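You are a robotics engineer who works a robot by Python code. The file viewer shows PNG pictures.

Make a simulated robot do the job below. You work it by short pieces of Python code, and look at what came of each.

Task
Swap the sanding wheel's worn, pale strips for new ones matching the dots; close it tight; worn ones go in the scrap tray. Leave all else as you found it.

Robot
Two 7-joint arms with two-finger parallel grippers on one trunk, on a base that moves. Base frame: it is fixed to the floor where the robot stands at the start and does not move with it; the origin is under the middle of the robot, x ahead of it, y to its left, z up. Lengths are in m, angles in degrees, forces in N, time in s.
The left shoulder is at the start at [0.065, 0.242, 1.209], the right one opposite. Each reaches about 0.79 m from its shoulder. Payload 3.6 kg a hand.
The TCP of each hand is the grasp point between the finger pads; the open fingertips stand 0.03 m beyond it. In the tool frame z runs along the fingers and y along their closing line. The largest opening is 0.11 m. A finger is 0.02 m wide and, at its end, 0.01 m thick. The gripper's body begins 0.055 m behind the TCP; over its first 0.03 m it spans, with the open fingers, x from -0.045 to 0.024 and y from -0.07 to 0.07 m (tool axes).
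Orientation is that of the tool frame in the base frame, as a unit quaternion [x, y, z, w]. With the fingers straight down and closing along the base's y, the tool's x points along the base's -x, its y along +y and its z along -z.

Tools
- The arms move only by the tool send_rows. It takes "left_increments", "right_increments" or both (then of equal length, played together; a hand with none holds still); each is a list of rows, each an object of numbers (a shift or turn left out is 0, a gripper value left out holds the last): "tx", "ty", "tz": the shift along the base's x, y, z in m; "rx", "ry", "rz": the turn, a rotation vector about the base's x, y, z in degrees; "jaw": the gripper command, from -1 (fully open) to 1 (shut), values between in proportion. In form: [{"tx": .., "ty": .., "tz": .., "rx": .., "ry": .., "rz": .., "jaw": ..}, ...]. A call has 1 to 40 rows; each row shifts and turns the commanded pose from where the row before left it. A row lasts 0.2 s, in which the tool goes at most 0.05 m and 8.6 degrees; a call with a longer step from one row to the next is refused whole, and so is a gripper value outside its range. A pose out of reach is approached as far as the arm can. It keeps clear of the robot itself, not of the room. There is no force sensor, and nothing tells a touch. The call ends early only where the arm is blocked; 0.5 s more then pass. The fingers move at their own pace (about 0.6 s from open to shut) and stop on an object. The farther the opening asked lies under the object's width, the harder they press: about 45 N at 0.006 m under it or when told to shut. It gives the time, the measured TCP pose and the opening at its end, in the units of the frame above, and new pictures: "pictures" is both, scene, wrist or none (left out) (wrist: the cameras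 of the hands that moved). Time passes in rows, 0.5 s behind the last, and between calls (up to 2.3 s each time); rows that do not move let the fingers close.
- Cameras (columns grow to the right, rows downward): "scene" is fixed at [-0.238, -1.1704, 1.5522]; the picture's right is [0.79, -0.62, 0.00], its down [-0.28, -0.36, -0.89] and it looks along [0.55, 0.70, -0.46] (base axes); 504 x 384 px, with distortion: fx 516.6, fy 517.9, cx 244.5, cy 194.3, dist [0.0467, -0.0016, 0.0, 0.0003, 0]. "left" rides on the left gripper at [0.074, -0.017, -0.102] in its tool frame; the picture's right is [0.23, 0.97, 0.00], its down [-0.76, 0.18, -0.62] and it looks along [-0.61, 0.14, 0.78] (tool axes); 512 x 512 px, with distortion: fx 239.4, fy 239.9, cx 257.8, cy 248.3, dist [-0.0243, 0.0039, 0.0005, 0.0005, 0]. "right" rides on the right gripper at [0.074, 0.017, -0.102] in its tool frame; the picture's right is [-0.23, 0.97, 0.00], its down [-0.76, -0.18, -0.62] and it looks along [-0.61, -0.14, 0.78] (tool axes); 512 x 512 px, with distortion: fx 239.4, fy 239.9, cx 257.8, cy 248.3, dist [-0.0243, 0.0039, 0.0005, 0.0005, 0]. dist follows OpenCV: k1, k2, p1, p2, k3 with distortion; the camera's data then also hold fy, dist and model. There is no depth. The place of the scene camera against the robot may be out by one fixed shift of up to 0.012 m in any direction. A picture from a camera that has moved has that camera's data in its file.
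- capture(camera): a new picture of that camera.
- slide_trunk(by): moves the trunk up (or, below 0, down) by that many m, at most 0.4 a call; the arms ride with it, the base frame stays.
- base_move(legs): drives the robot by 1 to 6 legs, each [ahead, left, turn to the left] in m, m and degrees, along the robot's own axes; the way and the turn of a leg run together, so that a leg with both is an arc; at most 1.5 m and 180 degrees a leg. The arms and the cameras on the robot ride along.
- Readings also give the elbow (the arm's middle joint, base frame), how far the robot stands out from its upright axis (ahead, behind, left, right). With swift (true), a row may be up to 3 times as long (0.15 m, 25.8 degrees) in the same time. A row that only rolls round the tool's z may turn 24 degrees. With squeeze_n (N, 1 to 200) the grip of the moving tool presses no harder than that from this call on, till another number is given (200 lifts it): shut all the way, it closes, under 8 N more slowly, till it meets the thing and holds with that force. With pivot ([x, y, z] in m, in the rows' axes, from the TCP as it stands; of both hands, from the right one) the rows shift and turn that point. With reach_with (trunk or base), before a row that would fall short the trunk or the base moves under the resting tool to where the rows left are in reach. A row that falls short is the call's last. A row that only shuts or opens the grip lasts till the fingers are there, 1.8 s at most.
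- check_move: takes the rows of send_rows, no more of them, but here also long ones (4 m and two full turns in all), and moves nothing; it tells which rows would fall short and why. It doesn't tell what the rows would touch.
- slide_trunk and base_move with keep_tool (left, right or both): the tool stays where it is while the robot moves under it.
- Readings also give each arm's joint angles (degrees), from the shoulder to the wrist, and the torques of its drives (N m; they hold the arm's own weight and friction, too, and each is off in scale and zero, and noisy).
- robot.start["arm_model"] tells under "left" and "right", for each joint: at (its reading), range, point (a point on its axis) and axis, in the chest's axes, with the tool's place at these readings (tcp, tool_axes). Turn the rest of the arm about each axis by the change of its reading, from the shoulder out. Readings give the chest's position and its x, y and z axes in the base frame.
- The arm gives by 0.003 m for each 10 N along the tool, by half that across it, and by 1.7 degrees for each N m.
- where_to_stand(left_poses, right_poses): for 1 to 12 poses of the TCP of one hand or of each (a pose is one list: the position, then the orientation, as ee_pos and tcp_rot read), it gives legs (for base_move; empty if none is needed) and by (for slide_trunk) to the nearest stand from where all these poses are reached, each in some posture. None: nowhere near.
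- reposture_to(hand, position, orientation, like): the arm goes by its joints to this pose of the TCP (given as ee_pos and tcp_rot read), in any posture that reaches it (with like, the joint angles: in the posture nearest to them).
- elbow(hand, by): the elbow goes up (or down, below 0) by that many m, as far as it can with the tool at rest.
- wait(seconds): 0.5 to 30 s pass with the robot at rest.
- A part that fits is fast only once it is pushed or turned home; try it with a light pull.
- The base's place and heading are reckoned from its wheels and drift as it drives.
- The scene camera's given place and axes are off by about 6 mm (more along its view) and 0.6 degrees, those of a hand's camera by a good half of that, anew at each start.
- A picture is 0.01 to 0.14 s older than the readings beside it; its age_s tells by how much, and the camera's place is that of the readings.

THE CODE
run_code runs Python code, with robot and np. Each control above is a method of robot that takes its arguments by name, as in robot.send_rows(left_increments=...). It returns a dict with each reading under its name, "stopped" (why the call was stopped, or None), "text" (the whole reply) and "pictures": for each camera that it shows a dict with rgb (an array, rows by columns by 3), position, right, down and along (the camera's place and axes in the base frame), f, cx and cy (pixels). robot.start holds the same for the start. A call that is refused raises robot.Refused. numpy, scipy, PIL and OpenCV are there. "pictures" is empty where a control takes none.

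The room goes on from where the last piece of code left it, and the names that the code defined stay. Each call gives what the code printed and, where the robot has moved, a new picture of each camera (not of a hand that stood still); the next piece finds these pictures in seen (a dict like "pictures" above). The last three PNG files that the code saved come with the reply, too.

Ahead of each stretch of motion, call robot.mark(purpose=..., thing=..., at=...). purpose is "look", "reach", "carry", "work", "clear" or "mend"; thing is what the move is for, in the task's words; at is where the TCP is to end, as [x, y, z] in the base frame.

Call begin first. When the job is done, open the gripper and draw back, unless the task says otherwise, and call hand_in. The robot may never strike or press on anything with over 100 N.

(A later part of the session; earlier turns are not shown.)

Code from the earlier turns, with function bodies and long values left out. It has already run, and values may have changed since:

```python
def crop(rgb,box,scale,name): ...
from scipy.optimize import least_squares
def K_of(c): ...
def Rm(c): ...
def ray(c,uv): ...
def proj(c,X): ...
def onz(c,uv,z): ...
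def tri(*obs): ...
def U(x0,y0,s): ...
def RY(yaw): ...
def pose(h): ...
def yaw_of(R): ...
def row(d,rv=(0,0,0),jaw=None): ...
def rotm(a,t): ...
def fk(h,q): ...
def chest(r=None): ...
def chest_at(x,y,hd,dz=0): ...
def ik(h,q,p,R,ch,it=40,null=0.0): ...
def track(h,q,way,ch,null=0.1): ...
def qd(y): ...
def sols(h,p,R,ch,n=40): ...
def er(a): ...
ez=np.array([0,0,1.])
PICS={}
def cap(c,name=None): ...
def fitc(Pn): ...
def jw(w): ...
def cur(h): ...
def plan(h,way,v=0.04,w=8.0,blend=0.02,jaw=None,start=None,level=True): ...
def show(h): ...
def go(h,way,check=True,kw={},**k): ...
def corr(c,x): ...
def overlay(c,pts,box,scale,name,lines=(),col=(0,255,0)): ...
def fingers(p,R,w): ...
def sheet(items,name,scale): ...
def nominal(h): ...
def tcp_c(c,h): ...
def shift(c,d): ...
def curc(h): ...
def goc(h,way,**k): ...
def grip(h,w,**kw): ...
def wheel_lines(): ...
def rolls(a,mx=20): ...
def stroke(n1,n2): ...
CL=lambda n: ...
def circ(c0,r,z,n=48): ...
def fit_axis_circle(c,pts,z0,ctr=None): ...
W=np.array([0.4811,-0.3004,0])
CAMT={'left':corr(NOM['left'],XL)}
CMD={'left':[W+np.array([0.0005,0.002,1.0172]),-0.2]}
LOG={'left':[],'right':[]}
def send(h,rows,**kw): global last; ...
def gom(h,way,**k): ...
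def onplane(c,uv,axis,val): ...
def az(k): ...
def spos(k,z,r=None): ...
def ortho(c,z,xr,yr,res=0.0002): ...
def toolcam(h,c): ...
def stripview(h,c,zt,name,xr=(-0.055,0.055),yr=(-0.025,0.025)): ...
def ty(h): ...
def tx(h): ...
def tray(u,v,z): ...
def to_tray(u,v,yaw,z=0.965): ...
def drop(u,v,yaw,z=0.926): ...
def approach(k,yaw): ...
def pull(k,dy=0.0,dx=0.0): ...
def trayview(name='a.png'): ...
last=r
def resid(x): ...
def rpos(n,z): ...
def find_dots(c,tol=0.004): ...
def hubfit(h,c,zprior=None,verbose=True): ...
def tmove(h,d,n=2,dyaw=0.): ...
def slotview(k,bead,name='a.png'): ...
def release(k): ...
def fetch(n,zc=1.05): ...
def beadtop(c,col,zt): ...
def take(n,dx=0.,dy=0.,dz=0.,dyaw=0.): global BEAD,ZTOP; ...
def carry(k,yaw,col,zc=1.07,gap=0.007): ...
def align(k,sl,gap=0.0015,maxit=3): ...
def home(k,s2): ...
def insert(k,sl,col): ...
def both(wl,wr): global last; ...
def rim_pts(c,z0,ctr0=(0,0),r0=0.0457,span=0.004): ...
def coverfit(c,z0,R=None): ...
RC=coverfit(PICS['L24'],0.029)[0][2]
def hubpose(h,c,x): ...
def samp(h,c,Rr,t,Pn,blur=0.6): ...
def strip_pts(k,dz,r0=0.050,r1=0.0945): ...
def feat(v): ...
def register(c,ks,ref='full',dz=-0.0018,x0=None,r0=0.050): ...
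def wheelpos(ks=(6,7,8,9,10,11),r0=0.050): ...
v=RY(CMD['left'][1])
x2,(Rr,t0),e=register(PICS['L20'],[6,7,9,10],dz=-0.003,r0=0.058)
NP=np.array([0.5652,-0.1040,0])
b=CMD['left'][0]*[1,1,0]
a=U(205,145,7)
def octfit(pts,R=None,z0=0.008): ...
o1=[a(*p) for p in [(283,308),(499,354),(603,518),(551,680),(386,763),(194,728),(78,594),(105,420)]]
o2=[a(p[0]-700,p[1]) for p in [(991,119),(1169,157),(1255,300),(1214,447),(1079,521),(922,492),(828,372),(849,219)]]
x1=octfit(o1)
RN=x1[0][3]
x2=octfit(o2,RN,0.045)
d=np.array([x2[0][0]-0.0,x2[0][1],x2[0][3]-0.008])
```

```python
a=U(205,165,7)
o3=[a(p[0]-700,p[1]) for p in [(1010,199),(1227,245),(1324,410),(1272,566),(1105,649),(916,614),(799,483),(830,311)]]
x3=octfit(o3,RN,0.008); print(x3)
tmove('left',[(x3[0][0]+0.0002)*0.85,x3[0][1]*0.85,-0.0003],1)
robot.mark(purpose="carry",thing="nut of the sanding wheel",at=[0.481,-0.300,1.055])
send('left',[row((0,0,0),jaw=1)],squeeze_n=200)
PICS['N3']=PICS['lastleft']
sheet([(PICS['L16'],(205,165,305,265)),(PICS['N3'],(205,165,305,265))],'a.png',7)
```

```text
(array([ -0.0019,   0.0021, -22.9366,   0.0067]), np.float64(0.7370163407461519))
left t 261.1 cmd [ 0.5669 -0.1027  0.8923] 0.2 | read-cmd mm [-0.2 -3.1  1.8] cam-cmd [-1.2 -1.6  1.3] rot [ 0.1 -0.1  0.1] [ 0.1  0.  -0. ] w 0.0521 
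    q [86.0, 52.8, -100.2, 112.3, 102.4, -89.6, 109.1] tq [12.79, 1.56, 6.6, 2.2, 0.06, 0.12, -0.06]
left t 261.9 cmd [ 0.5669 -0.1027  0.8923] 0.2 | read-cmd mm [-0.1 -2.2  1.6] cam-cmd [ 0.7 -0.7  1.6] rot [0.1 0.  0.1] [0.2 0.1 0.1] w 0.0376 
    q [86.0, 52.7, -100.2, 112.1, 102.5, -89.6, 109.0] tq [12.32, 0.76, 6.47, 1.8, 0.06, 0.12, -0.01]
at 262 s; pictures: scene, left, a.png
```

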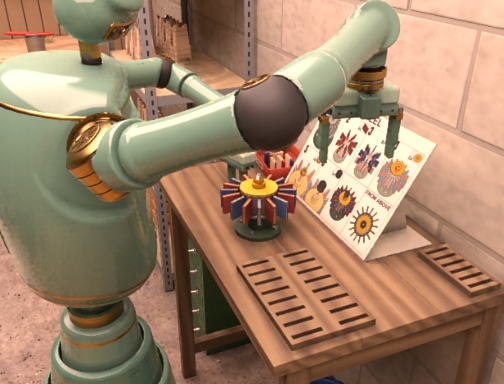

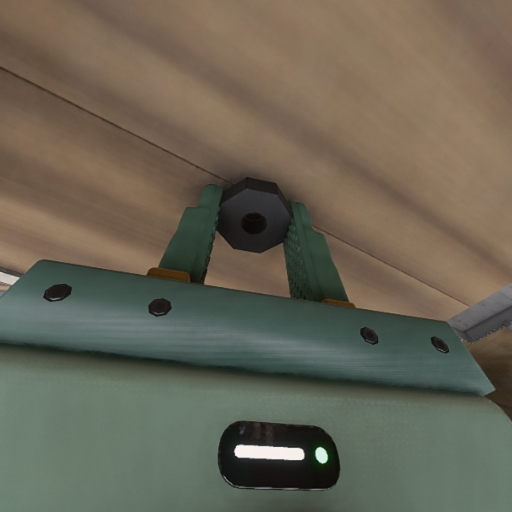

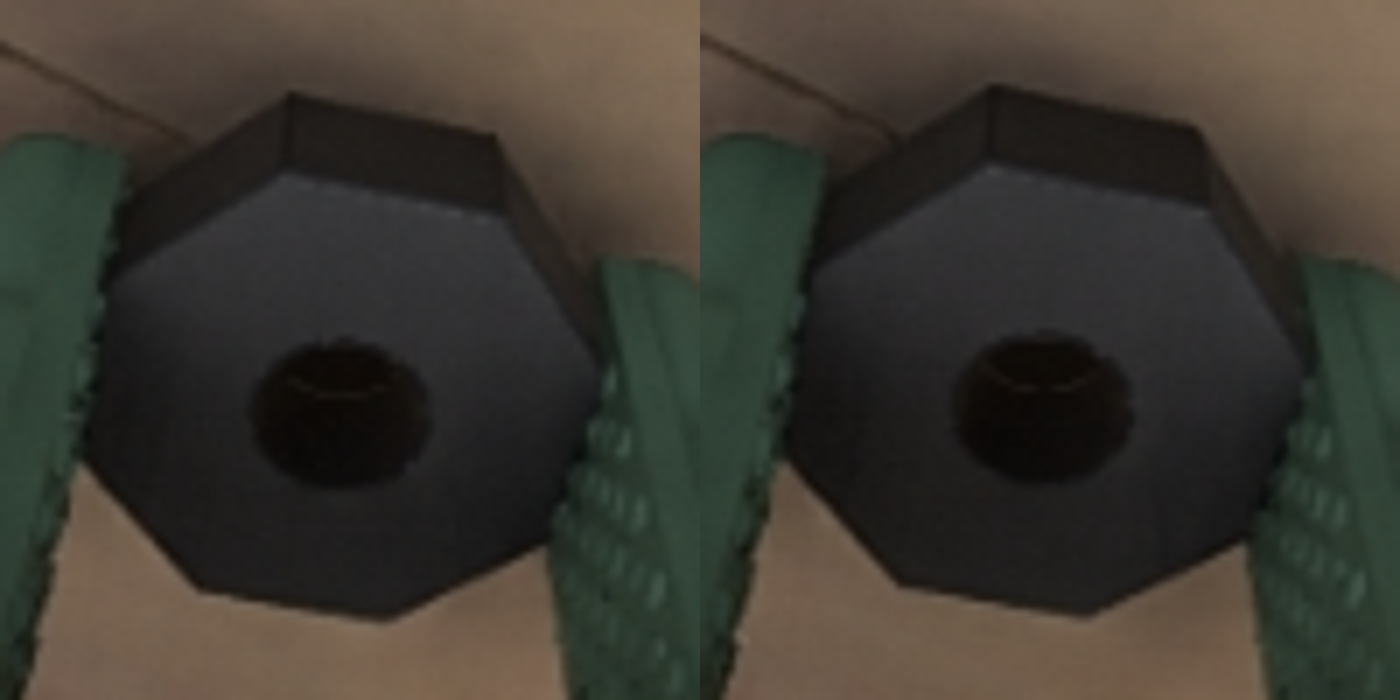

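```python
b=CMD['left'][0]*[1,1,0]; Wc=W+np.array([0.0015,0.0003,0])
gom('left',[(b+0.975*ez,0.2),(np.array([0.545,-0.15,1.066]),12),(Wc+1.068*ez,45),(Wc+1.053*ez,45,None,0.01)])
PICS['N4']=PICS['lastleft']
t,tip=wheelpos((8,9,10,11,12,13),0.055); print(coverfit(PICS['N4'],0.07,RC))
crop(PICS['N4']['rgb'],(190,100,320,270),6,'a.png'); crop(cap('scene')['rgb'],(225,140,295,210),12,'b.png')
```

```text
left t 264.8 cmd [ 0.4826 -0.3001  1.053 ] 45.0 | read-cmd mm [-0.2  1.1  2.6] cam-cmd [0.5 1.5 2.8] rot [ 0.3 -0.  -0.1] [ 0.1 -0.1 -0.3] w 0.0376 
    q [123.8, 15.0, -113.1, 105.4, 135.8, -82.7, 170.1] tq [13.94, 1.26, 6.11, -2.52, 0.13, -0.01, -0.08]
hub [ 0.0014 -0.001   0.0769] tip [ 0.0013 -0.0009  0.0369] err 0.312
(array([ 0.0015, -0.0015,  0.0711]), 70, np.float64(0.00016274245337335316))
at 265 s; pictures: scene, left, a.png, b.png
```

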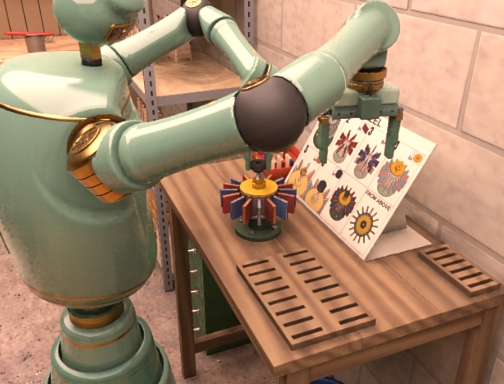

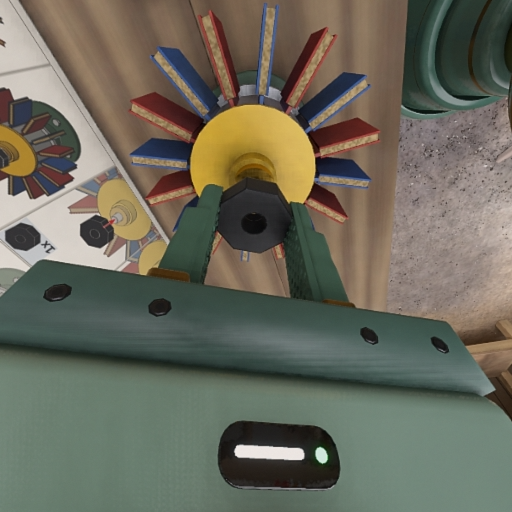

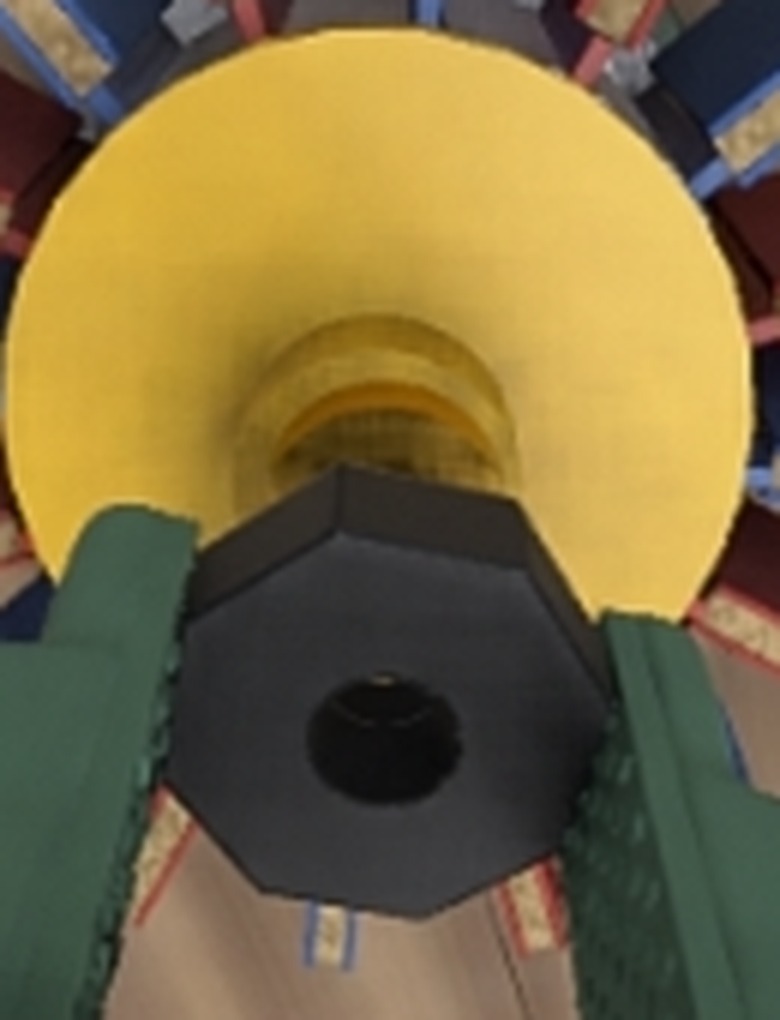

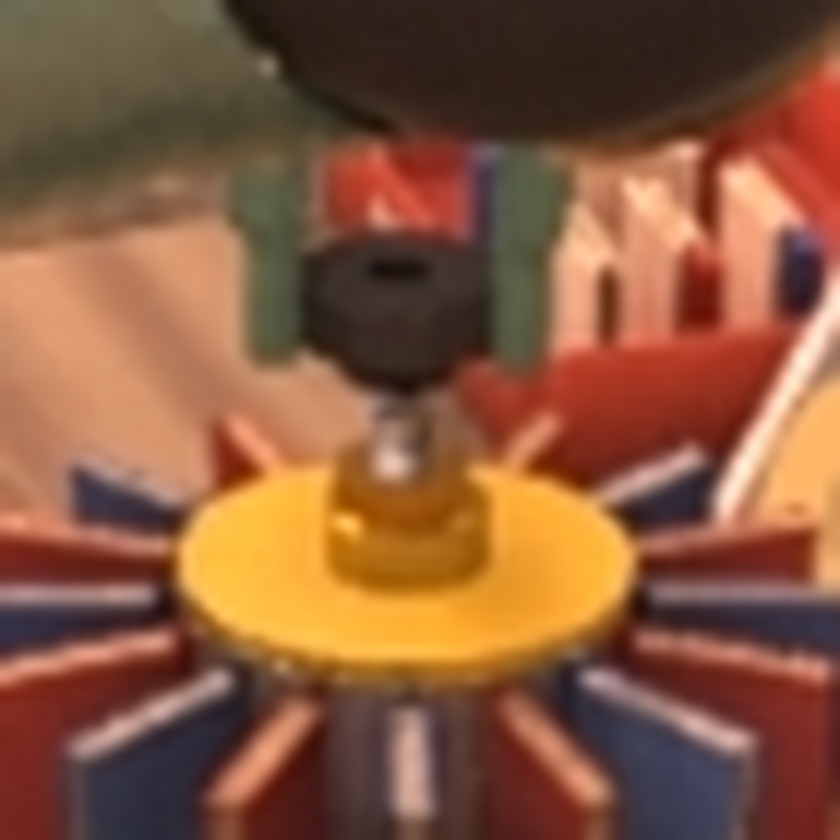

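```python
for n,ks in (('L3',[9,10,12,13,15,0]),('L4',[10,12,13,15,0]),('L6',[7,9,10,12,13]),('L8',[7,9,10,12,13]),('L10',[7,9,10,12,13]),('L12',[7,9,10,12,13]),('L13',[7,9,10,12,13]),('L14',[7,9,10,12,13])):
    x2,(Rr,t_),e=register(PICS[n],ks,dz=-0.003,r0=0.057); print(n,t_,round(e,2))
tmove('left',[0.0007,-0.0008,0.0065],3)
t,tip=wheelpos((8,9,10,11,12,13),0.055)
```

```text
L3 [-0.0007  0.0006  0.0567] 0.63
L4 [-0.0006 -0.0001  0.057 ] 0.65
L6 [-0.0007 -0.0002  0.0584] 0.27
L8 [-0.0011 -0.0002  0.0608] 0.27
L10 [-0.0006 -0.0001  0.0616] 0.27
L12 [-0.0004 -0.0003  0.0642] 0.28
L13 [-0.001  -0.0002  0.0641] 0.28
L14 [-0.0011 -0.      0.0696] 0.27
left t 265.9 cmd [ 0.4827 -0.3012  1.0465] 45.0 | read-cmd mm [ 0.4 -0.7  1.3] cam-cmd [-0.8  0.4  1.5] rot [ 0.3 -0.  -0.1] [ 0.2 -0.1 -0.1] w 0.0376 
    q [125.6, 13.2, -116.1, 105.0, 136.2, -78.8, 167.8] tq [13.85, 1.86, 6.04, -1.96, 0.01, 0.16, -0.02]
hub [-0.0007  0.0012  0.0697] tip [-0.0008  0.0013  0.0297] err 0.328
at 266 s; pictures: scene, left
```

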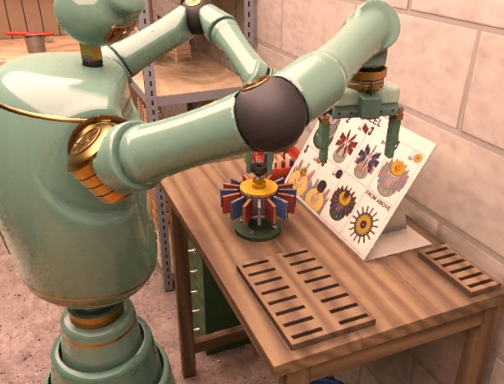

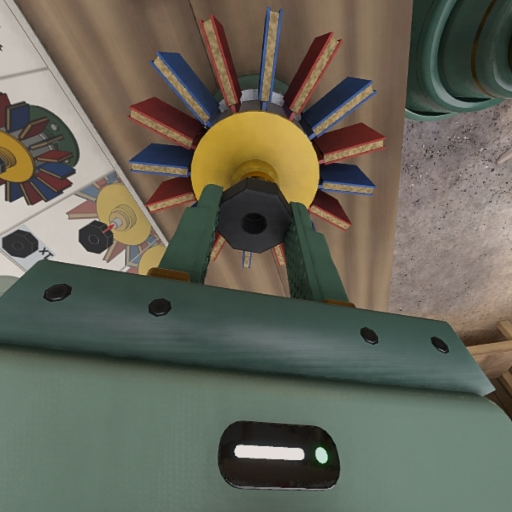

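```python
robot.mark(purpose="work",thing="nut of the sanding wheel",at=[0.481,-0.300,1.036])
v=RY(CMD['left'][1])
send('left',[row(v.apply(d)) for d in ([-0.0006,0.0009,0.0005],[0,0,0.002],[0,0,0.002],[0,0,0.002])])
t,tip=wheelpos((8,9,10,11,12,13),0.055)
```

```text
left t 266.9 cmd [ 0.4825 -0.3001  1.04  ] 45.0 | read-cmd mm [ 0.6 -1.2  2.7] cam-cmd [-1.5 -0.7  2.8] rot [ 0.3 -0.1 -0.1] [ 0.3 -0.1 -0.1] w 0.0376 
    q [125.1, 13.1, -116.5, 105.3, 135.2, -78.2, 168.1] tq [13.45, 0.63, 7.59, -2.15, 0.13, 0.8, -0.06]
hub [ 0.0003 -0.0002  0.0637] tip [ 0.0002 -0.0001  0.0237] err 0.32
at 267 s; pictures: scene, left
```

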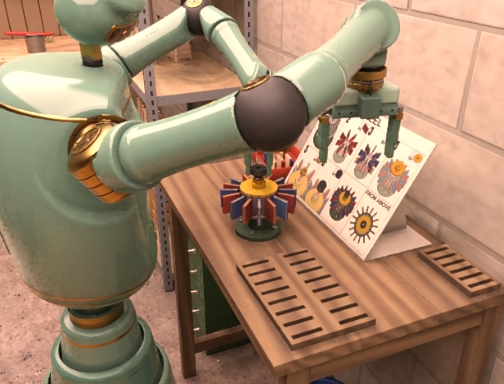

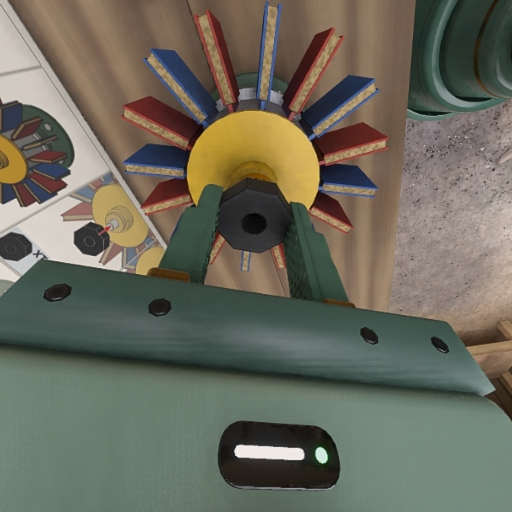

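```python
def screw(total=360,down0=0.002,down1=0.001,close=False):
    rows=([row((0,0,0),jaw=1)] if close else [])+[row((0,0,-down0),(0,0,-6))]
    rest=total-6-8-4; n=int(np.ceil(rest/20))
    rows+=[row((0,0,0),(0,0,-rest/n))]*n+[row((0,0,-down1),(0,0,-8)),row((0,0,0),(0,0,-4))]
    c=robot.check_move(left_increments=rows); assert 'every row' in c['text'],c['text']
    send('left',rows)
def vis_ks():
    y=CMD['left'][1]+180; return [k for k in range(16) if abs((az(k)-y+180)%360-180)<72 and k not in (1,2,3,4)]
screw()
t,tip=wheelpos(vis_ks(),0.057)
sheet([(PICS['L10'],(205,105,305,265)),(PICS['lastleft'],(205,105,305,265))],'b.png',6)
```

```text
left t 271.4 cmd [ 0.4825 -0.3001  1.037 ] -315.0 | read-cmd mm [ 0.3 -0.6  4.5] cam-cmd [0.4 0.4 4.1] rot [ 0.3 -0.   0.2] [ 0.3 -0.2  0.1] w 0.0376 
    q [80.3, 14.5, -67.2, 105.1, 136.8, -146.2, -150.8] tq [12.46, -2.86, 5.08, 1.59, -0.12, 0.24, -0.09]
hub [ 0.0003 -0.0002  0.0621] tip [ 0.0001 -0.0001  0.0221] err 0.326
at 271 s; pictures: scene, b.png
```

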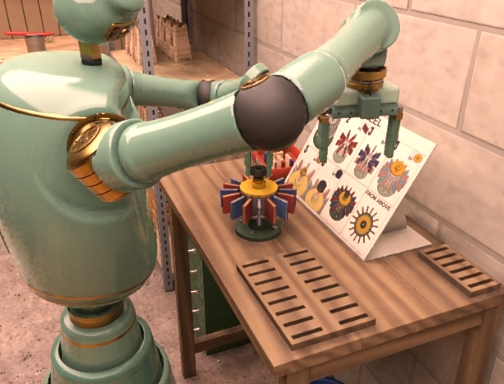

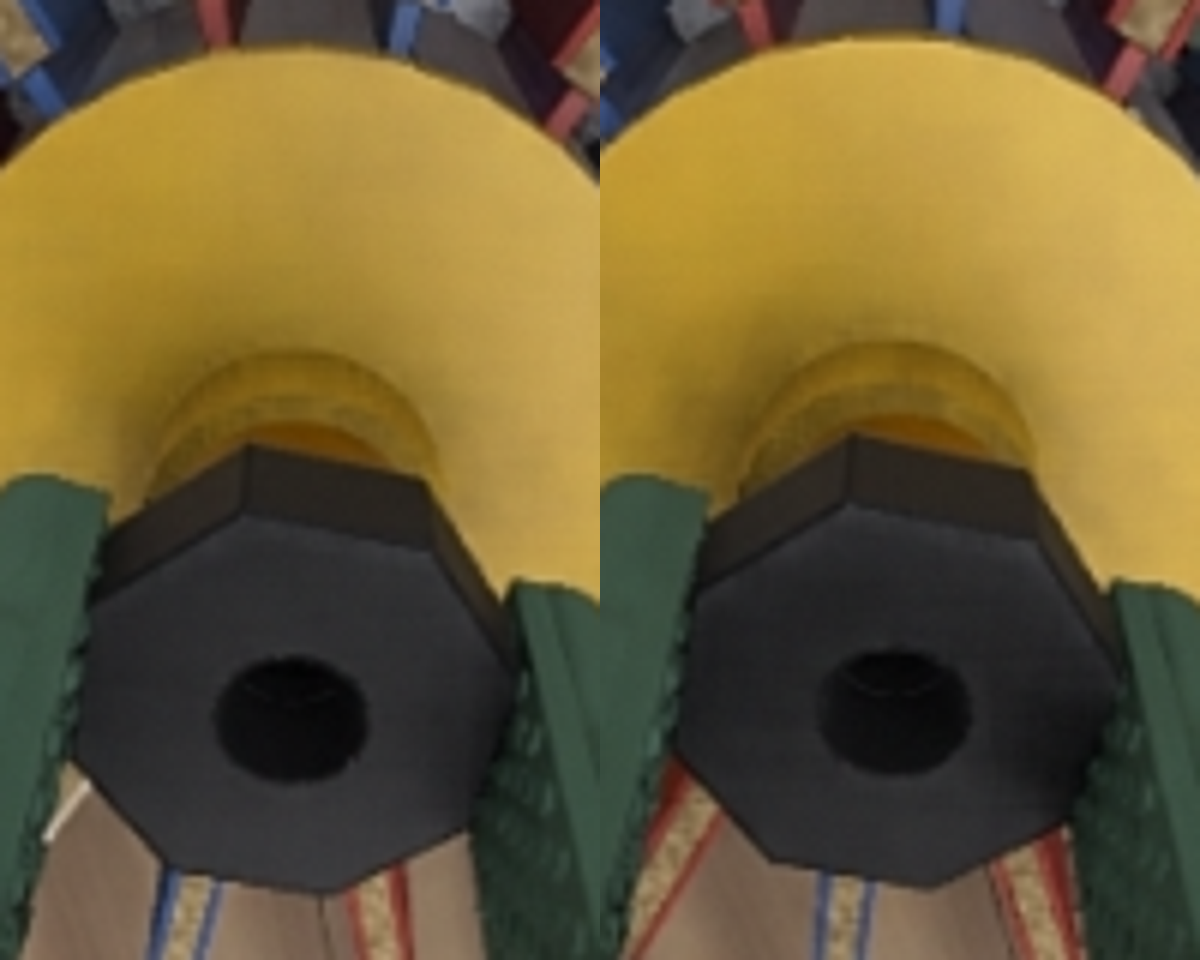

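```python
def rewind(a=360,up=0.002):
    rows=[row((0,0,up),jaw=jw(0.054)),row((0,0,0))]+rolls(a,22)
    c=robot.check_move(left_increments=rows); assert 'every row' in c['text'],c['text']
    send('left',rows)
rewind(360,0.002); PICS['N5']=PICS['lastleft']; t,tip=wheelpos(vis_ks(),0.057)
sheet([(PICS['L11'],(205,165,305,265)),(PICS['N5'],(205,165,305,265))],'a.png',7)
```

```text
left t 276.0 cmd [ 0.4825 -0.3001  1.039 ] 45.0 | read-cmd mm [-1.2 -1.3  2.1] cam-cmd [-2.2 -0.3  1.1] rot [ 0.1 -0.2  0.3] [ 0.  -0.2  0.3] w 0.0539 
    q [136.7, 5.1, -130.7, 105.5, 144.3, -61.2, 154.3] tq [12.9, 2.76, 4.61, -3.3, 0.06, 0.03, -0.09]
hub [-0.0012  0.0004  0.062 ] tip [-0.0013  0.0004  0.022 ] err 0.341
at 276 s; pictures: scene, left, a.png
```

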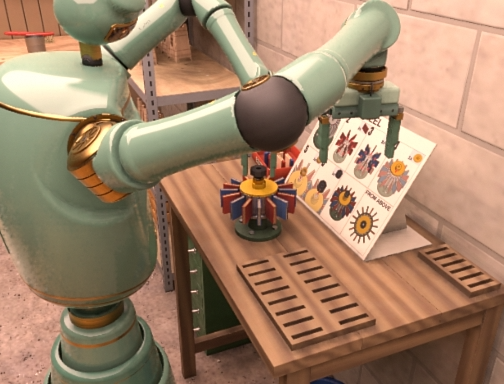

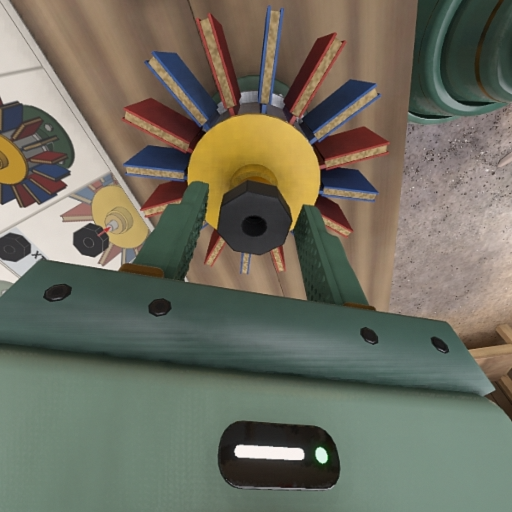

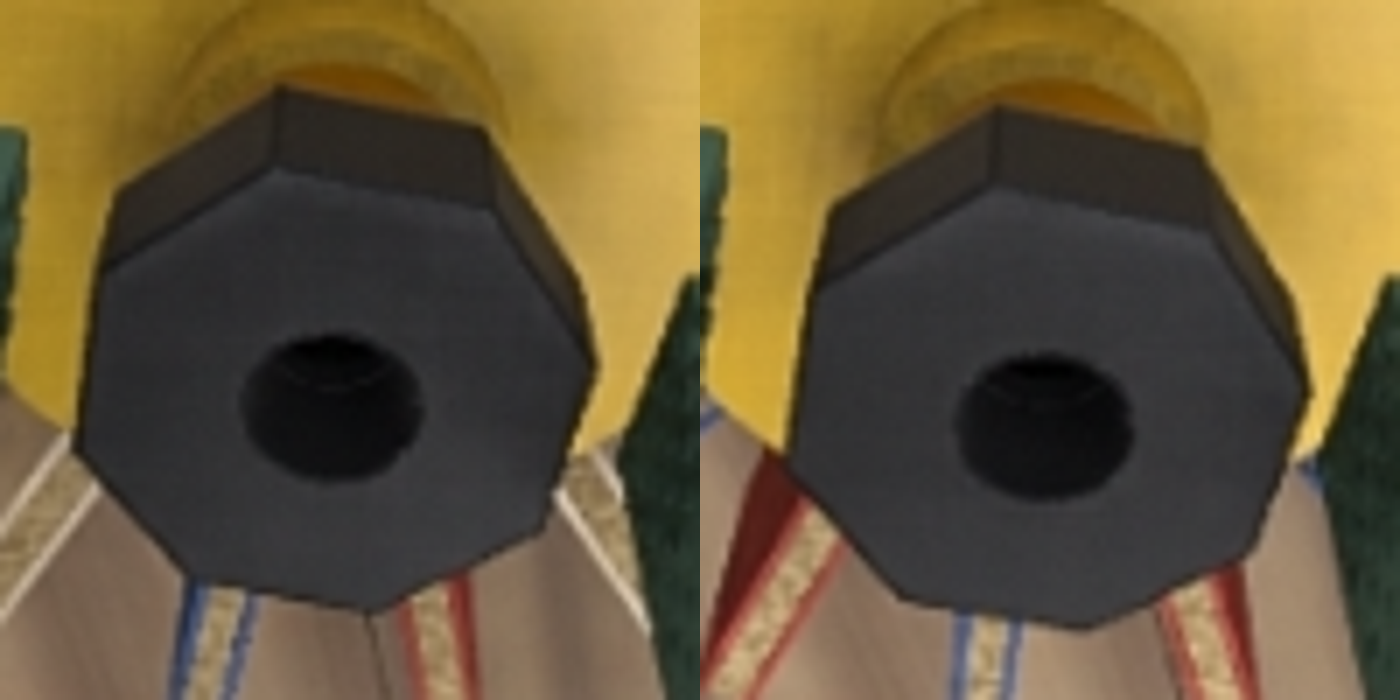

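```python
tmove('left',[-0.0007,0.0002,0],1)
screw(360,0.0015,0.001,close=True); t,tip=wheelpos(vis_ks(),0.057)
assert abs(last['left_joint torques'][6])<0.3 and t[2]<0.0612
rewind(360,0.0005); PICS['N6']=PICS['lastleft']; t,tip=wheelpos(vis_ks(),0.057)
screw(360,0.0015,0.001,close=True); t,tip=wheelpos(vis_ks(),0.057)
sheet([(PICS['L6'],(205,105,305,265)),(PICS['lastleft'],(205,105,305,265))],'b.png',6)
```

```text
left t 276.7 cmd [ 0.4828 -0.2995  1.039 ] 45.0 | read-cmd mm [ 0.5 -1.8  2.3] cam-cmd [ 0.1 -1.5  2.7] rot [ 0.1 -0.2  0.2] [-0.1 -0.2  0.1] w 0.0539 
    q [136.7, 5.3, -130.7, 105.4, 144.3, -61.3, 154.0] tq [13.15, 3.04, 4.24, -2.65, 0.02, 0.15, -0.02]
left t 281.7 cmd [ 0.4828 -0.2995  1.0365] -315.0 | read-cmd mm [-0.9 -2.3  1.9] cam-cmd [-1.2 -1.4  2.7] rot [ 0.1 -0.2 -0.3] [-0.  -0.1 -0.3] w 0.038 
    q [80.0, 14.8, -67.2, 105.4, 135.9, -145.4, -151.9] tq [12.79, -0.97, 5.14, 1.28, -0.25, -0.23, -0.07]
hub [-0.0003 -0.      0.0601] tip [-0.0003 -0.0001  0.0201] err 0.338
left t 286.4 cmd [ 0.4828 -0.2995  1.037 ] 45.0 | read-cmd mm [ 1.8 -1.3  0.4] cam-cmd [ 0.  -1.1 -0.3] rot [ 0.1 -0.1  0.4] [ 0.2 -0.   0.4] w 0.0538 
    q [136.0, 5.3, -130.7, 105.1, 143.9, -61.4, 154.4] tq [13.45, 3.33, 4.9, -3.02, 0.02, 0.01, -0.12]
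hub [0.0005 0.0014 0.0583] tip [0.0004 0.0015 0.0183] err 0.33
left t 291.3 cmd [ 0.4828 -0.2995  1.0345] -315.0 | read-cmd mm [ 0.3 -2.   1.2] cam-cmd [-0.4 -0.4  0.1] rot [ 0.3 -0.   0.4] [0.1 0.  0.3] w 0.0379 
    q [80.0, 15.1, -67.6, 105.4, 135.2, -144.6, -152.1] tq [13.98, -0.25, 6.72, 2.25, -0.55, -0.27, -0.1]
hub [ 0.0005 -0.0002  0.0571] tip [ 0.0004 -0.0001  0.0171] err 0.328
at 291 s; pictures: scene, left, b.png
```

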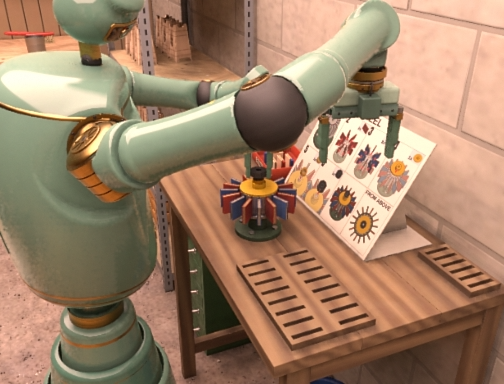

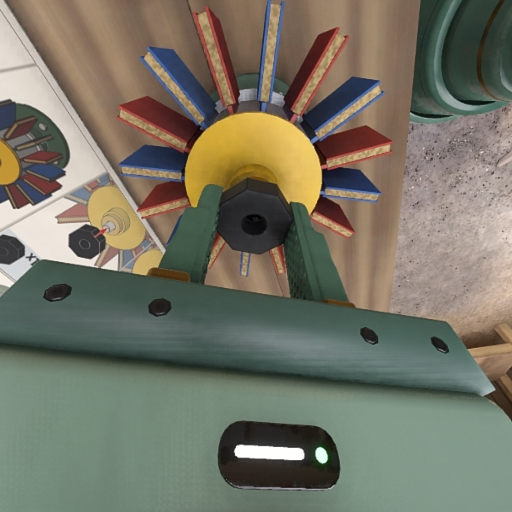

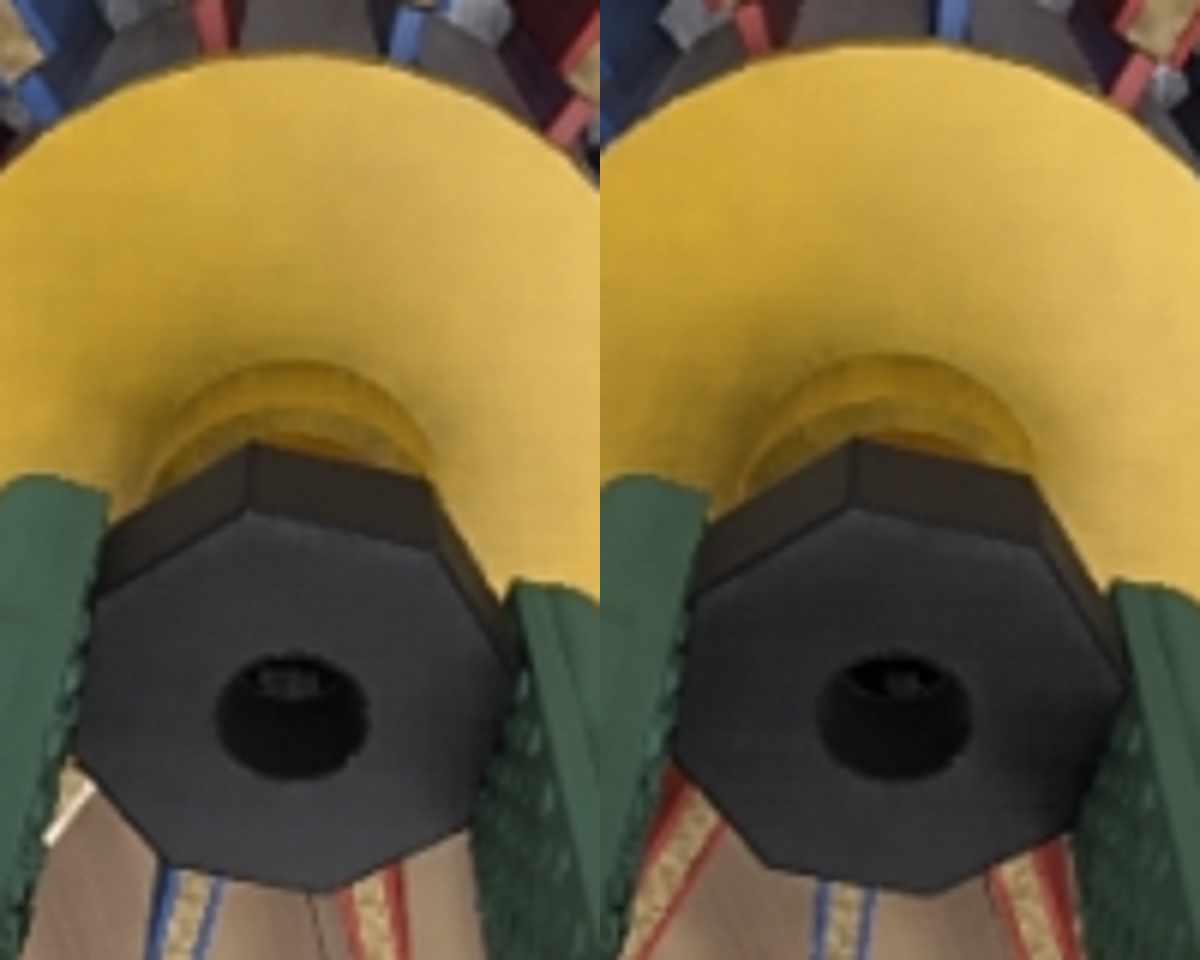

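```python
rewind(360,0.0); PICS['N7']=PICS['lastleft']; t,tip=wheelpos(vis_ks(),0.057); print(coverfit(PICS['N7'],0.05,RC),coverfit(PICS['L3'],0.05,RC),coverfit(PICS['L7'],0.05,RC))
sheet([(PICS['L3'],(210,170,300,260)),(PICS['N7'],(210,170,300,260))],'a.png',8)
sheet([(PICS['L7'],(210,170,300,260)),(PICS['L9'],(210,170,300,260))],'b.png',8)
```

```text
left t 296.2 cmd [ 0.4828 -0.2995  1.0345] 45.0 | read-cmd mm [-1.2 -3.   0.5] cam-cmd [-1.8 -0.8  0.6] rot [ 0.1 -0.1  0.4] [ 0.1 -0.1  0.3] w 0.0543 
    q [136.0, 5.4, -130.5, 105.7, 143.1, -61.1, 155.1] tq [14.04, 2.33, 4.82, -2.62, 0.2, -0.01, -0.02]
hub [-0.0006 -0.0003  0.0565] tip [-0.0007 -0.0003  0.0165] err 0.345
(array([-0.0004, -0.0008,  0.0506]), 58, np.float64(0.0001772793384308396)) (array([-0.0005,  0.0005,  0.0511]), 62, np.float64(0.0003643940895123873)) (array([-0.0005,  0.001 ,  0.0527]), 59, np.float64(0.0001851468662174702))
at 296 s; pictures: scene, left, a.png, b.png
```

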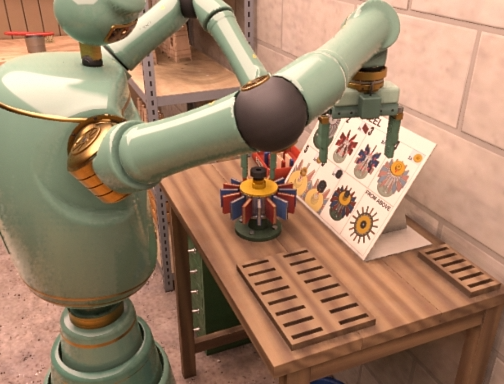

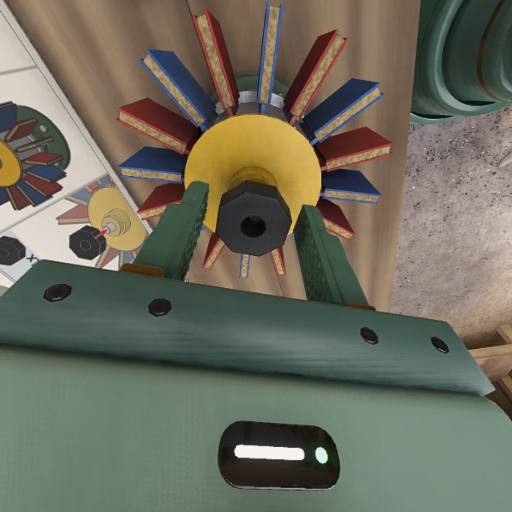

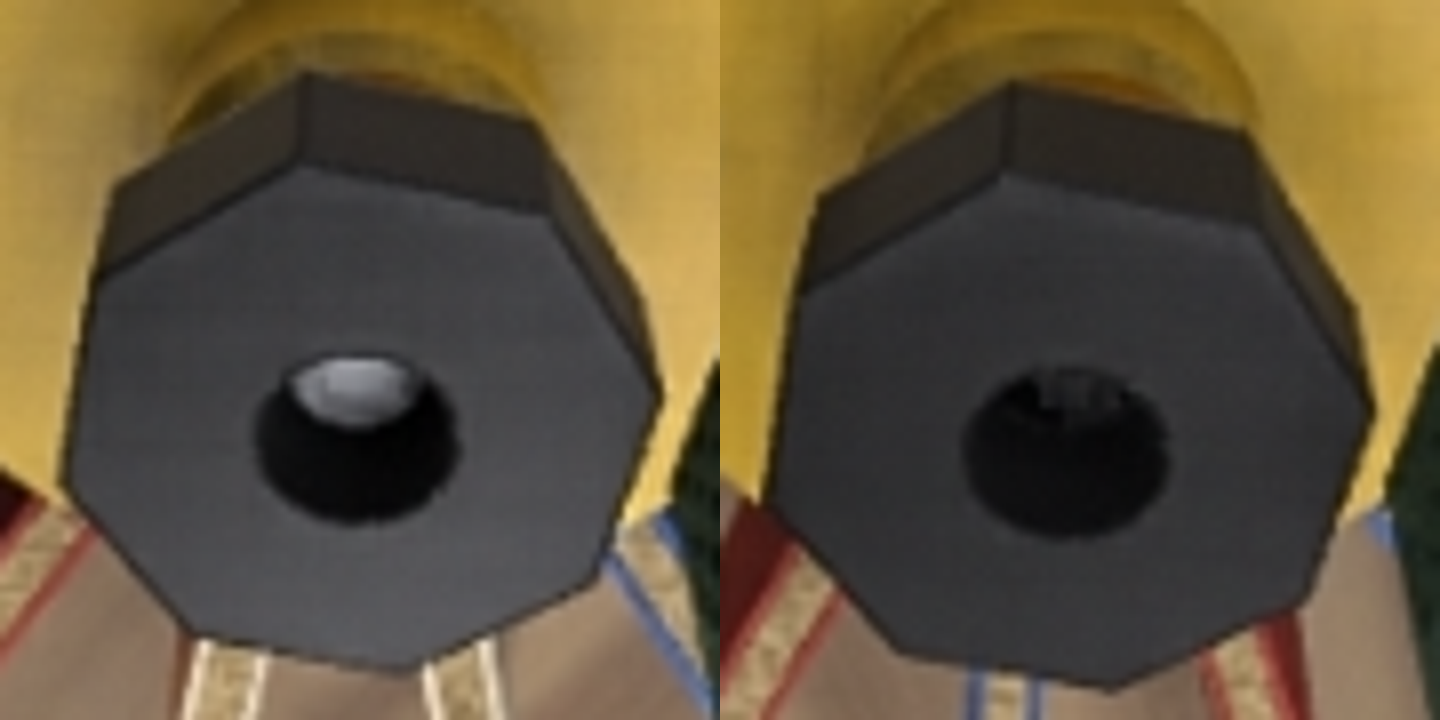

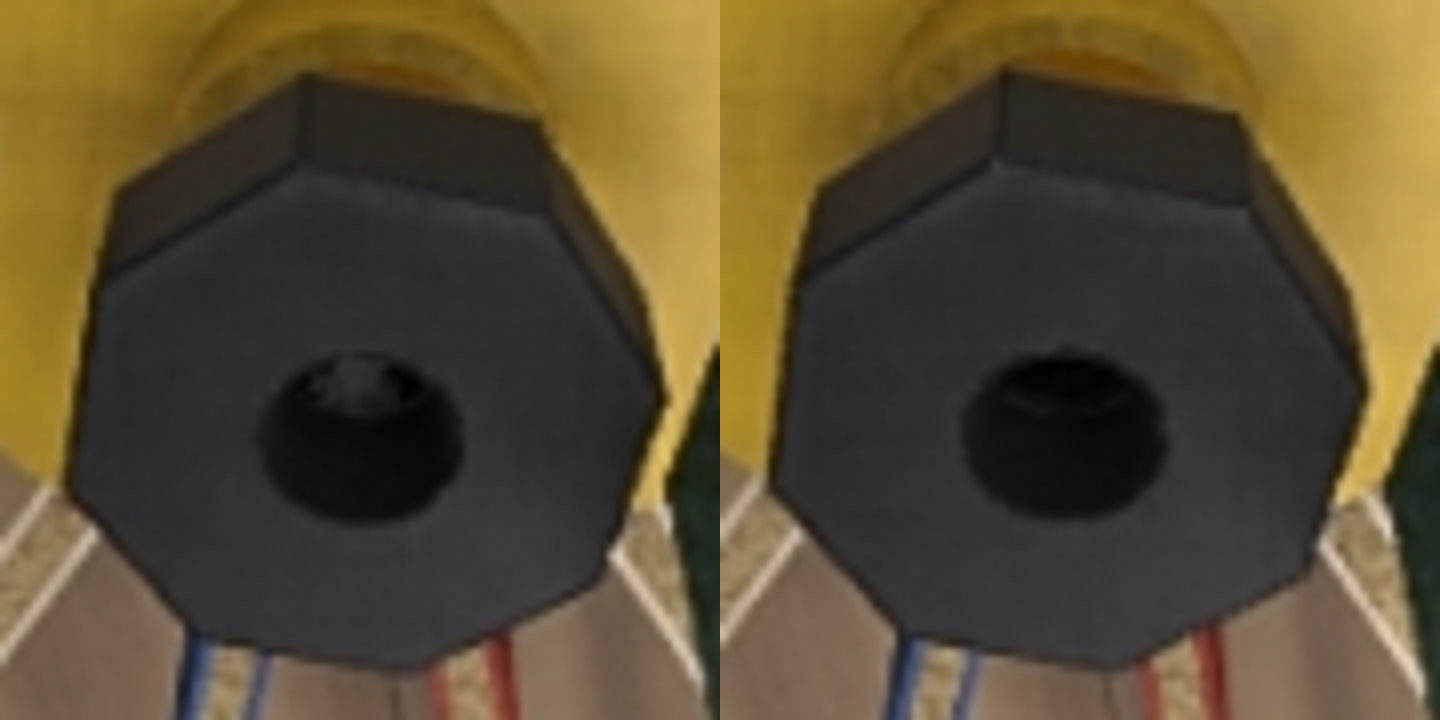

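```python
screw(280,0.001,0.0008,close=True)
def resist():
    return abs(last['left_joint torques'][6]),LOG['left'][-1][2][2],last['left_width']
print(resist())
while resist()[0]<0.25 and CMD['left'][1]>-312 and resist()[2]<0.0388:
    rows=[row((0,0,0),(0,0,-8))]*2
    if 'every row' not in robot.check_move(left_increments=rows)['text']: print('range'); break
    send('left',rows); print(resist())
t,tip=wheelpos(vis_ks(),0.057)
sheet([(PICS['L4'],(205,105,305,265)),(PICS['lastleft'],(205,105,305,265))],'b.png',6)
```

```text
left t 300.4 cmd [ 0.4828 -0.2995  1.0327] -235.0 | read-cmd mm [-0.3 -2.7  1.3] cam-cmd [-2.5 -1.5  1.2] rot [0.2 0.  0.4] [0.1 0.1 0.4] w 0.0378 
    q [90.7, 17.9, -79.6, 105.4, 129.4, -124.0, -84.4] tq [13.99, -0.31, 6.8, 0.81, 0.21, -0.11, -0.08]
(0.08, np.float64(0.384439603702793), 0.0378)
left t 301.1 cmd [ 0.4828 -0.2995  1.0327] -251.0 | read-cmd mm [-0.4 -2.8  1.2] cam-cmd [-2.8 -0.5  0.8] rot [ 0.2  0.  -0. ] [0.1 0.1 0.1] w 0.0378 
    q [87.2, 17.3, -76.2, 105.4, 130.1, -129.2, -97.9] tq [13.35, 0.41, 6.75, 1.36, 0.35, -0.08, -0.1]
(0.1, np.float64(-0.03539570180090411), 0.0378)
left t 301.9 cmd [ 0.4828 -0.2995  1.0327] -267.0 | read-cmd mm [-0.6 -2.9  1.2] cam-cmd [-1.9 -1.2  1.9] rot [ 0.2  0.  -0. ] [ 0.1 -0.  -0. ] w 0.0378 
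    q [85.1, 16.8, -73.8, 105.4, 131.0, -133.1, -111.6] tq [13.94, 0.21, 6.6, 1.25, 0.13, -0.32, -0.06]
(0.06, np.float64(-5.7311368032237255e-05), 0.0378)
left t 302.7 cmd [ 0.4828 -0.2995  1.0327] -283.0 | read-cmd mm [-0.8 -2.8  1.1] cam-cmd [-2.  -1.2  2. ] rot [0.2 0.1 0.3] [ 0.1 -0.   0.2] w 0.0378 
    q [83.0, 16.1, -71.5, 105.3, 132.0, -137.1, -125.0] tq [14.14, 0.6, 6.47, 0.99, -0.35, -0.5, -0.09]
(0.09, np.float64(0.33750701207915507), 0.0378)
left t 303.7 cmd [ 0.4828 -0.2995  1.0327] -299.0 | read-cmd mm [-0.6 -3.4  1.9] cam-cmd [-1.1 -2.5  1.5] rot [ 0.2 -0.   0.1] [0.  0.  0.1] w 0.0378 
    q [81.8, 15.7, -70.1, 105.5, 132.9, -139.7, -139.4] tq [15.12, 0.52, 7.75, 1.66, -0.39, -0.42, -0.12]
(0.12, np.float64(0.08219689002576376), 0.0378)
left t 304.4 cmd [ 0.4828 -0.2995  1.0327] -315.0 | read-cmd mm [-0.7 -3.3  1.8] cam-cmd [-2.9 -1.1  1.6] rot [0.1 0.  0.4] [ 0.  -0.1  0.4] w 0.0378 
    q [79.8, 15.0, -67.8, 105.5, 134.5, -144.0, -152.3] tq [14.27, 0.26, 6.52, 1.06, -0.34, -0.66, -0.16]
(0.16, np.float64(0.43374328759139424), 0.0378)
hub [-0.0012 -0.0001  0.055 ] tip [-0.0012 -0.0001  0.015 ] err 0.338
at 304 s; pictures: scene, left, b.png
```

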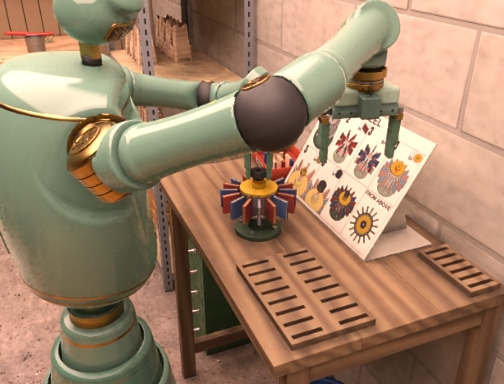

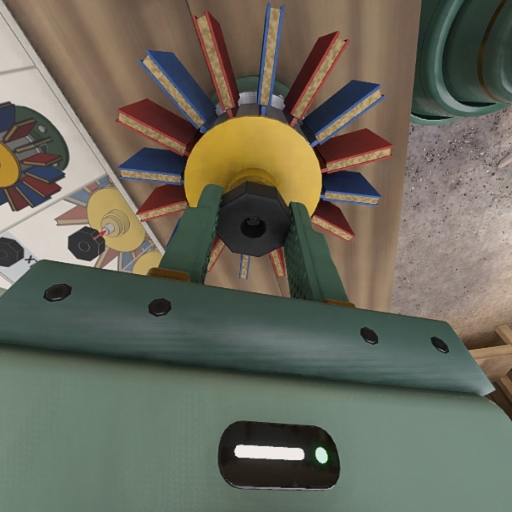

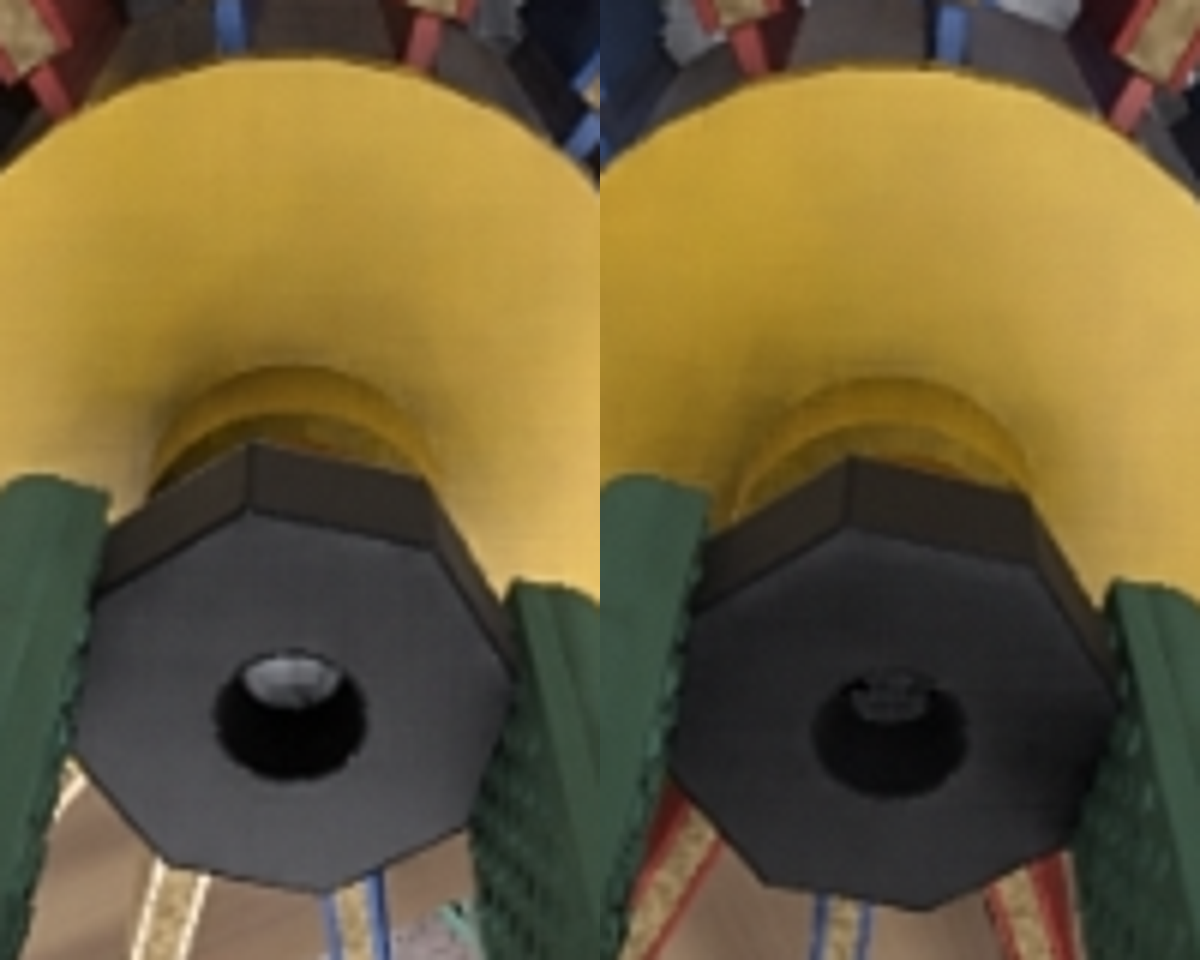

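```python
for i in range(2):
    rows=[row((0,0,0),(0,0,-8))]
    c=robot.check_move(left_increments=rows)
    if 'every row' not in c['text']: print(c['text']); break
    send('left',rows); print(resist())
    if resist()[0]>0.6: break
```

```text
left t 304.9 cmd [ 0.4828 -0.2995  1.0327] -323.0 | read-cmd mm [-0.8 -3.2  1.8] cam-cmd [-2.3 -1.   0.7] rot [ 0.1 -0.1  0.6] [ 0.1 -0.1  0.6] w 0.0378 
    q [78.9, 14.6, -66.8, 105.6, 135.4, -146.2, -158.6] tq [14.17, 0.06, 6.59, 1.22, -0.33, -0.7, -0.29]
(0.29, np.float64(0.5582353815454522), 0.0378)
left t 305.4 cmd [ 0.4828 -0.2995  1.0327] -331.0 | read-cmd mm [-0.9 -3.1  1.8] cam-cmd [-2.9 -1.1  0.6] rot [ 0.  -0.   1.1] [ 0.1 -0.1  1.1] w 0.0378 
    q [78.0, 14.3, -65.8, 105.7, 136.4, -148.3, -164.6] tq [15.61, -0.01, 6.34, 2.34, -0.26, -0.86, -0.42]
(0.42, np.float64(1.1284678872339347), 0.0378)
at 305 s; pictures: scene, left
```

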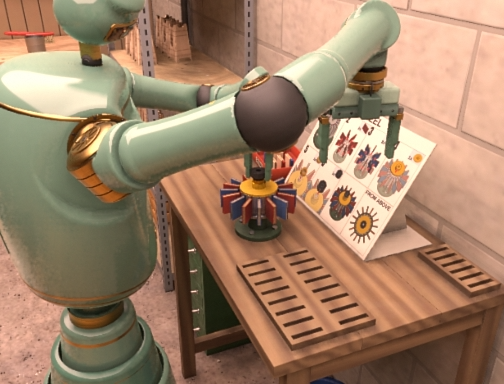

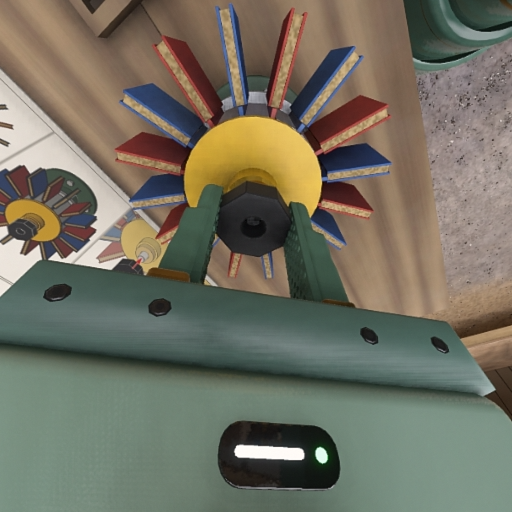

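```python
rows=[row((0,0,0),jaw=jw(0.054)),row((0,0,0))]+rolls(91.5,22)
send('left',rows); PICS['N8']=PICS['lastleft']; t,tip=wheelpos(vis_ks(),0.057)
v=RY(CMD['left'][1]).apply([np.clip(t[0]+0.0004,-0.002,0.002)*0.7,np.clip(t[1],-0.002,0.002)*0.7,0])
send('left',[row(v),row((0,0,0),jaw=1),row((0,0,0),(0,0,-6)),row((0,0,0),(0,0,-8))]); print(resist())
for i in range(5):
    if resist()[0]>0.9 or resist()[2]>0.039: break
    send('left',[row((0,0,0),(0,0,-4)),row((0,0,0),(0,0,-4))]); print(resist())
PICS['N9']=PICS['lastleft']; t,tip=wheelpos(vis_ks(),0.057)
sheet([(PICS['N8'],(205,105,305,265)),(PICS['N9'],(205,105,305,265))],'b.png',6)
```

```text
left t 307.7 cmd [ 0.4828 -0.2995  1.0327] -239.5 | read-cmd mm [ 0.1 -3.4 -0.3] cam-cmd [-1.2 -1.3  1. ] rot [ 0.2 -0.1  0.8] [ 0.1 -0.1  0.7] w 0.0536 
    q [90.9, 18.0, -80.7, 105.2, 128.6, -122.7, -89.6] tq [14.27, 0.08, 7.53, 1.43, 0.18, 0.07, -0.06]
hub [-0.0015  0.0005  0.0542] tip [-0.0015  0.0004  0.0142] err 0.614
left t 309.1 cmd [ 0.4821 -0.299   1.0327] -253.5 | read-cmd mm [ 0.3 -1.6  1.5] cam-cmd [-1.3 -0.3 -0.2] rot [ 0.3 -0.   2.5] [ 0.2 -0.2  2.3] w 0.0379 
    q [89.3, 17.8, -78.9, 105.5, 129.1, -125.4, -100.1] tq [14.5, -2.8, 7.77, 2.8, 0.36, -0.23, -0.97]
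(0.97, np.float64(2.4646001673356777), 0.0379)
hub [-0.0001  0.0003  0.0541] tip [-0.0002  0.0002  0.0141] err 0.376
at 309 s; pictures: scene, left, b.png
```

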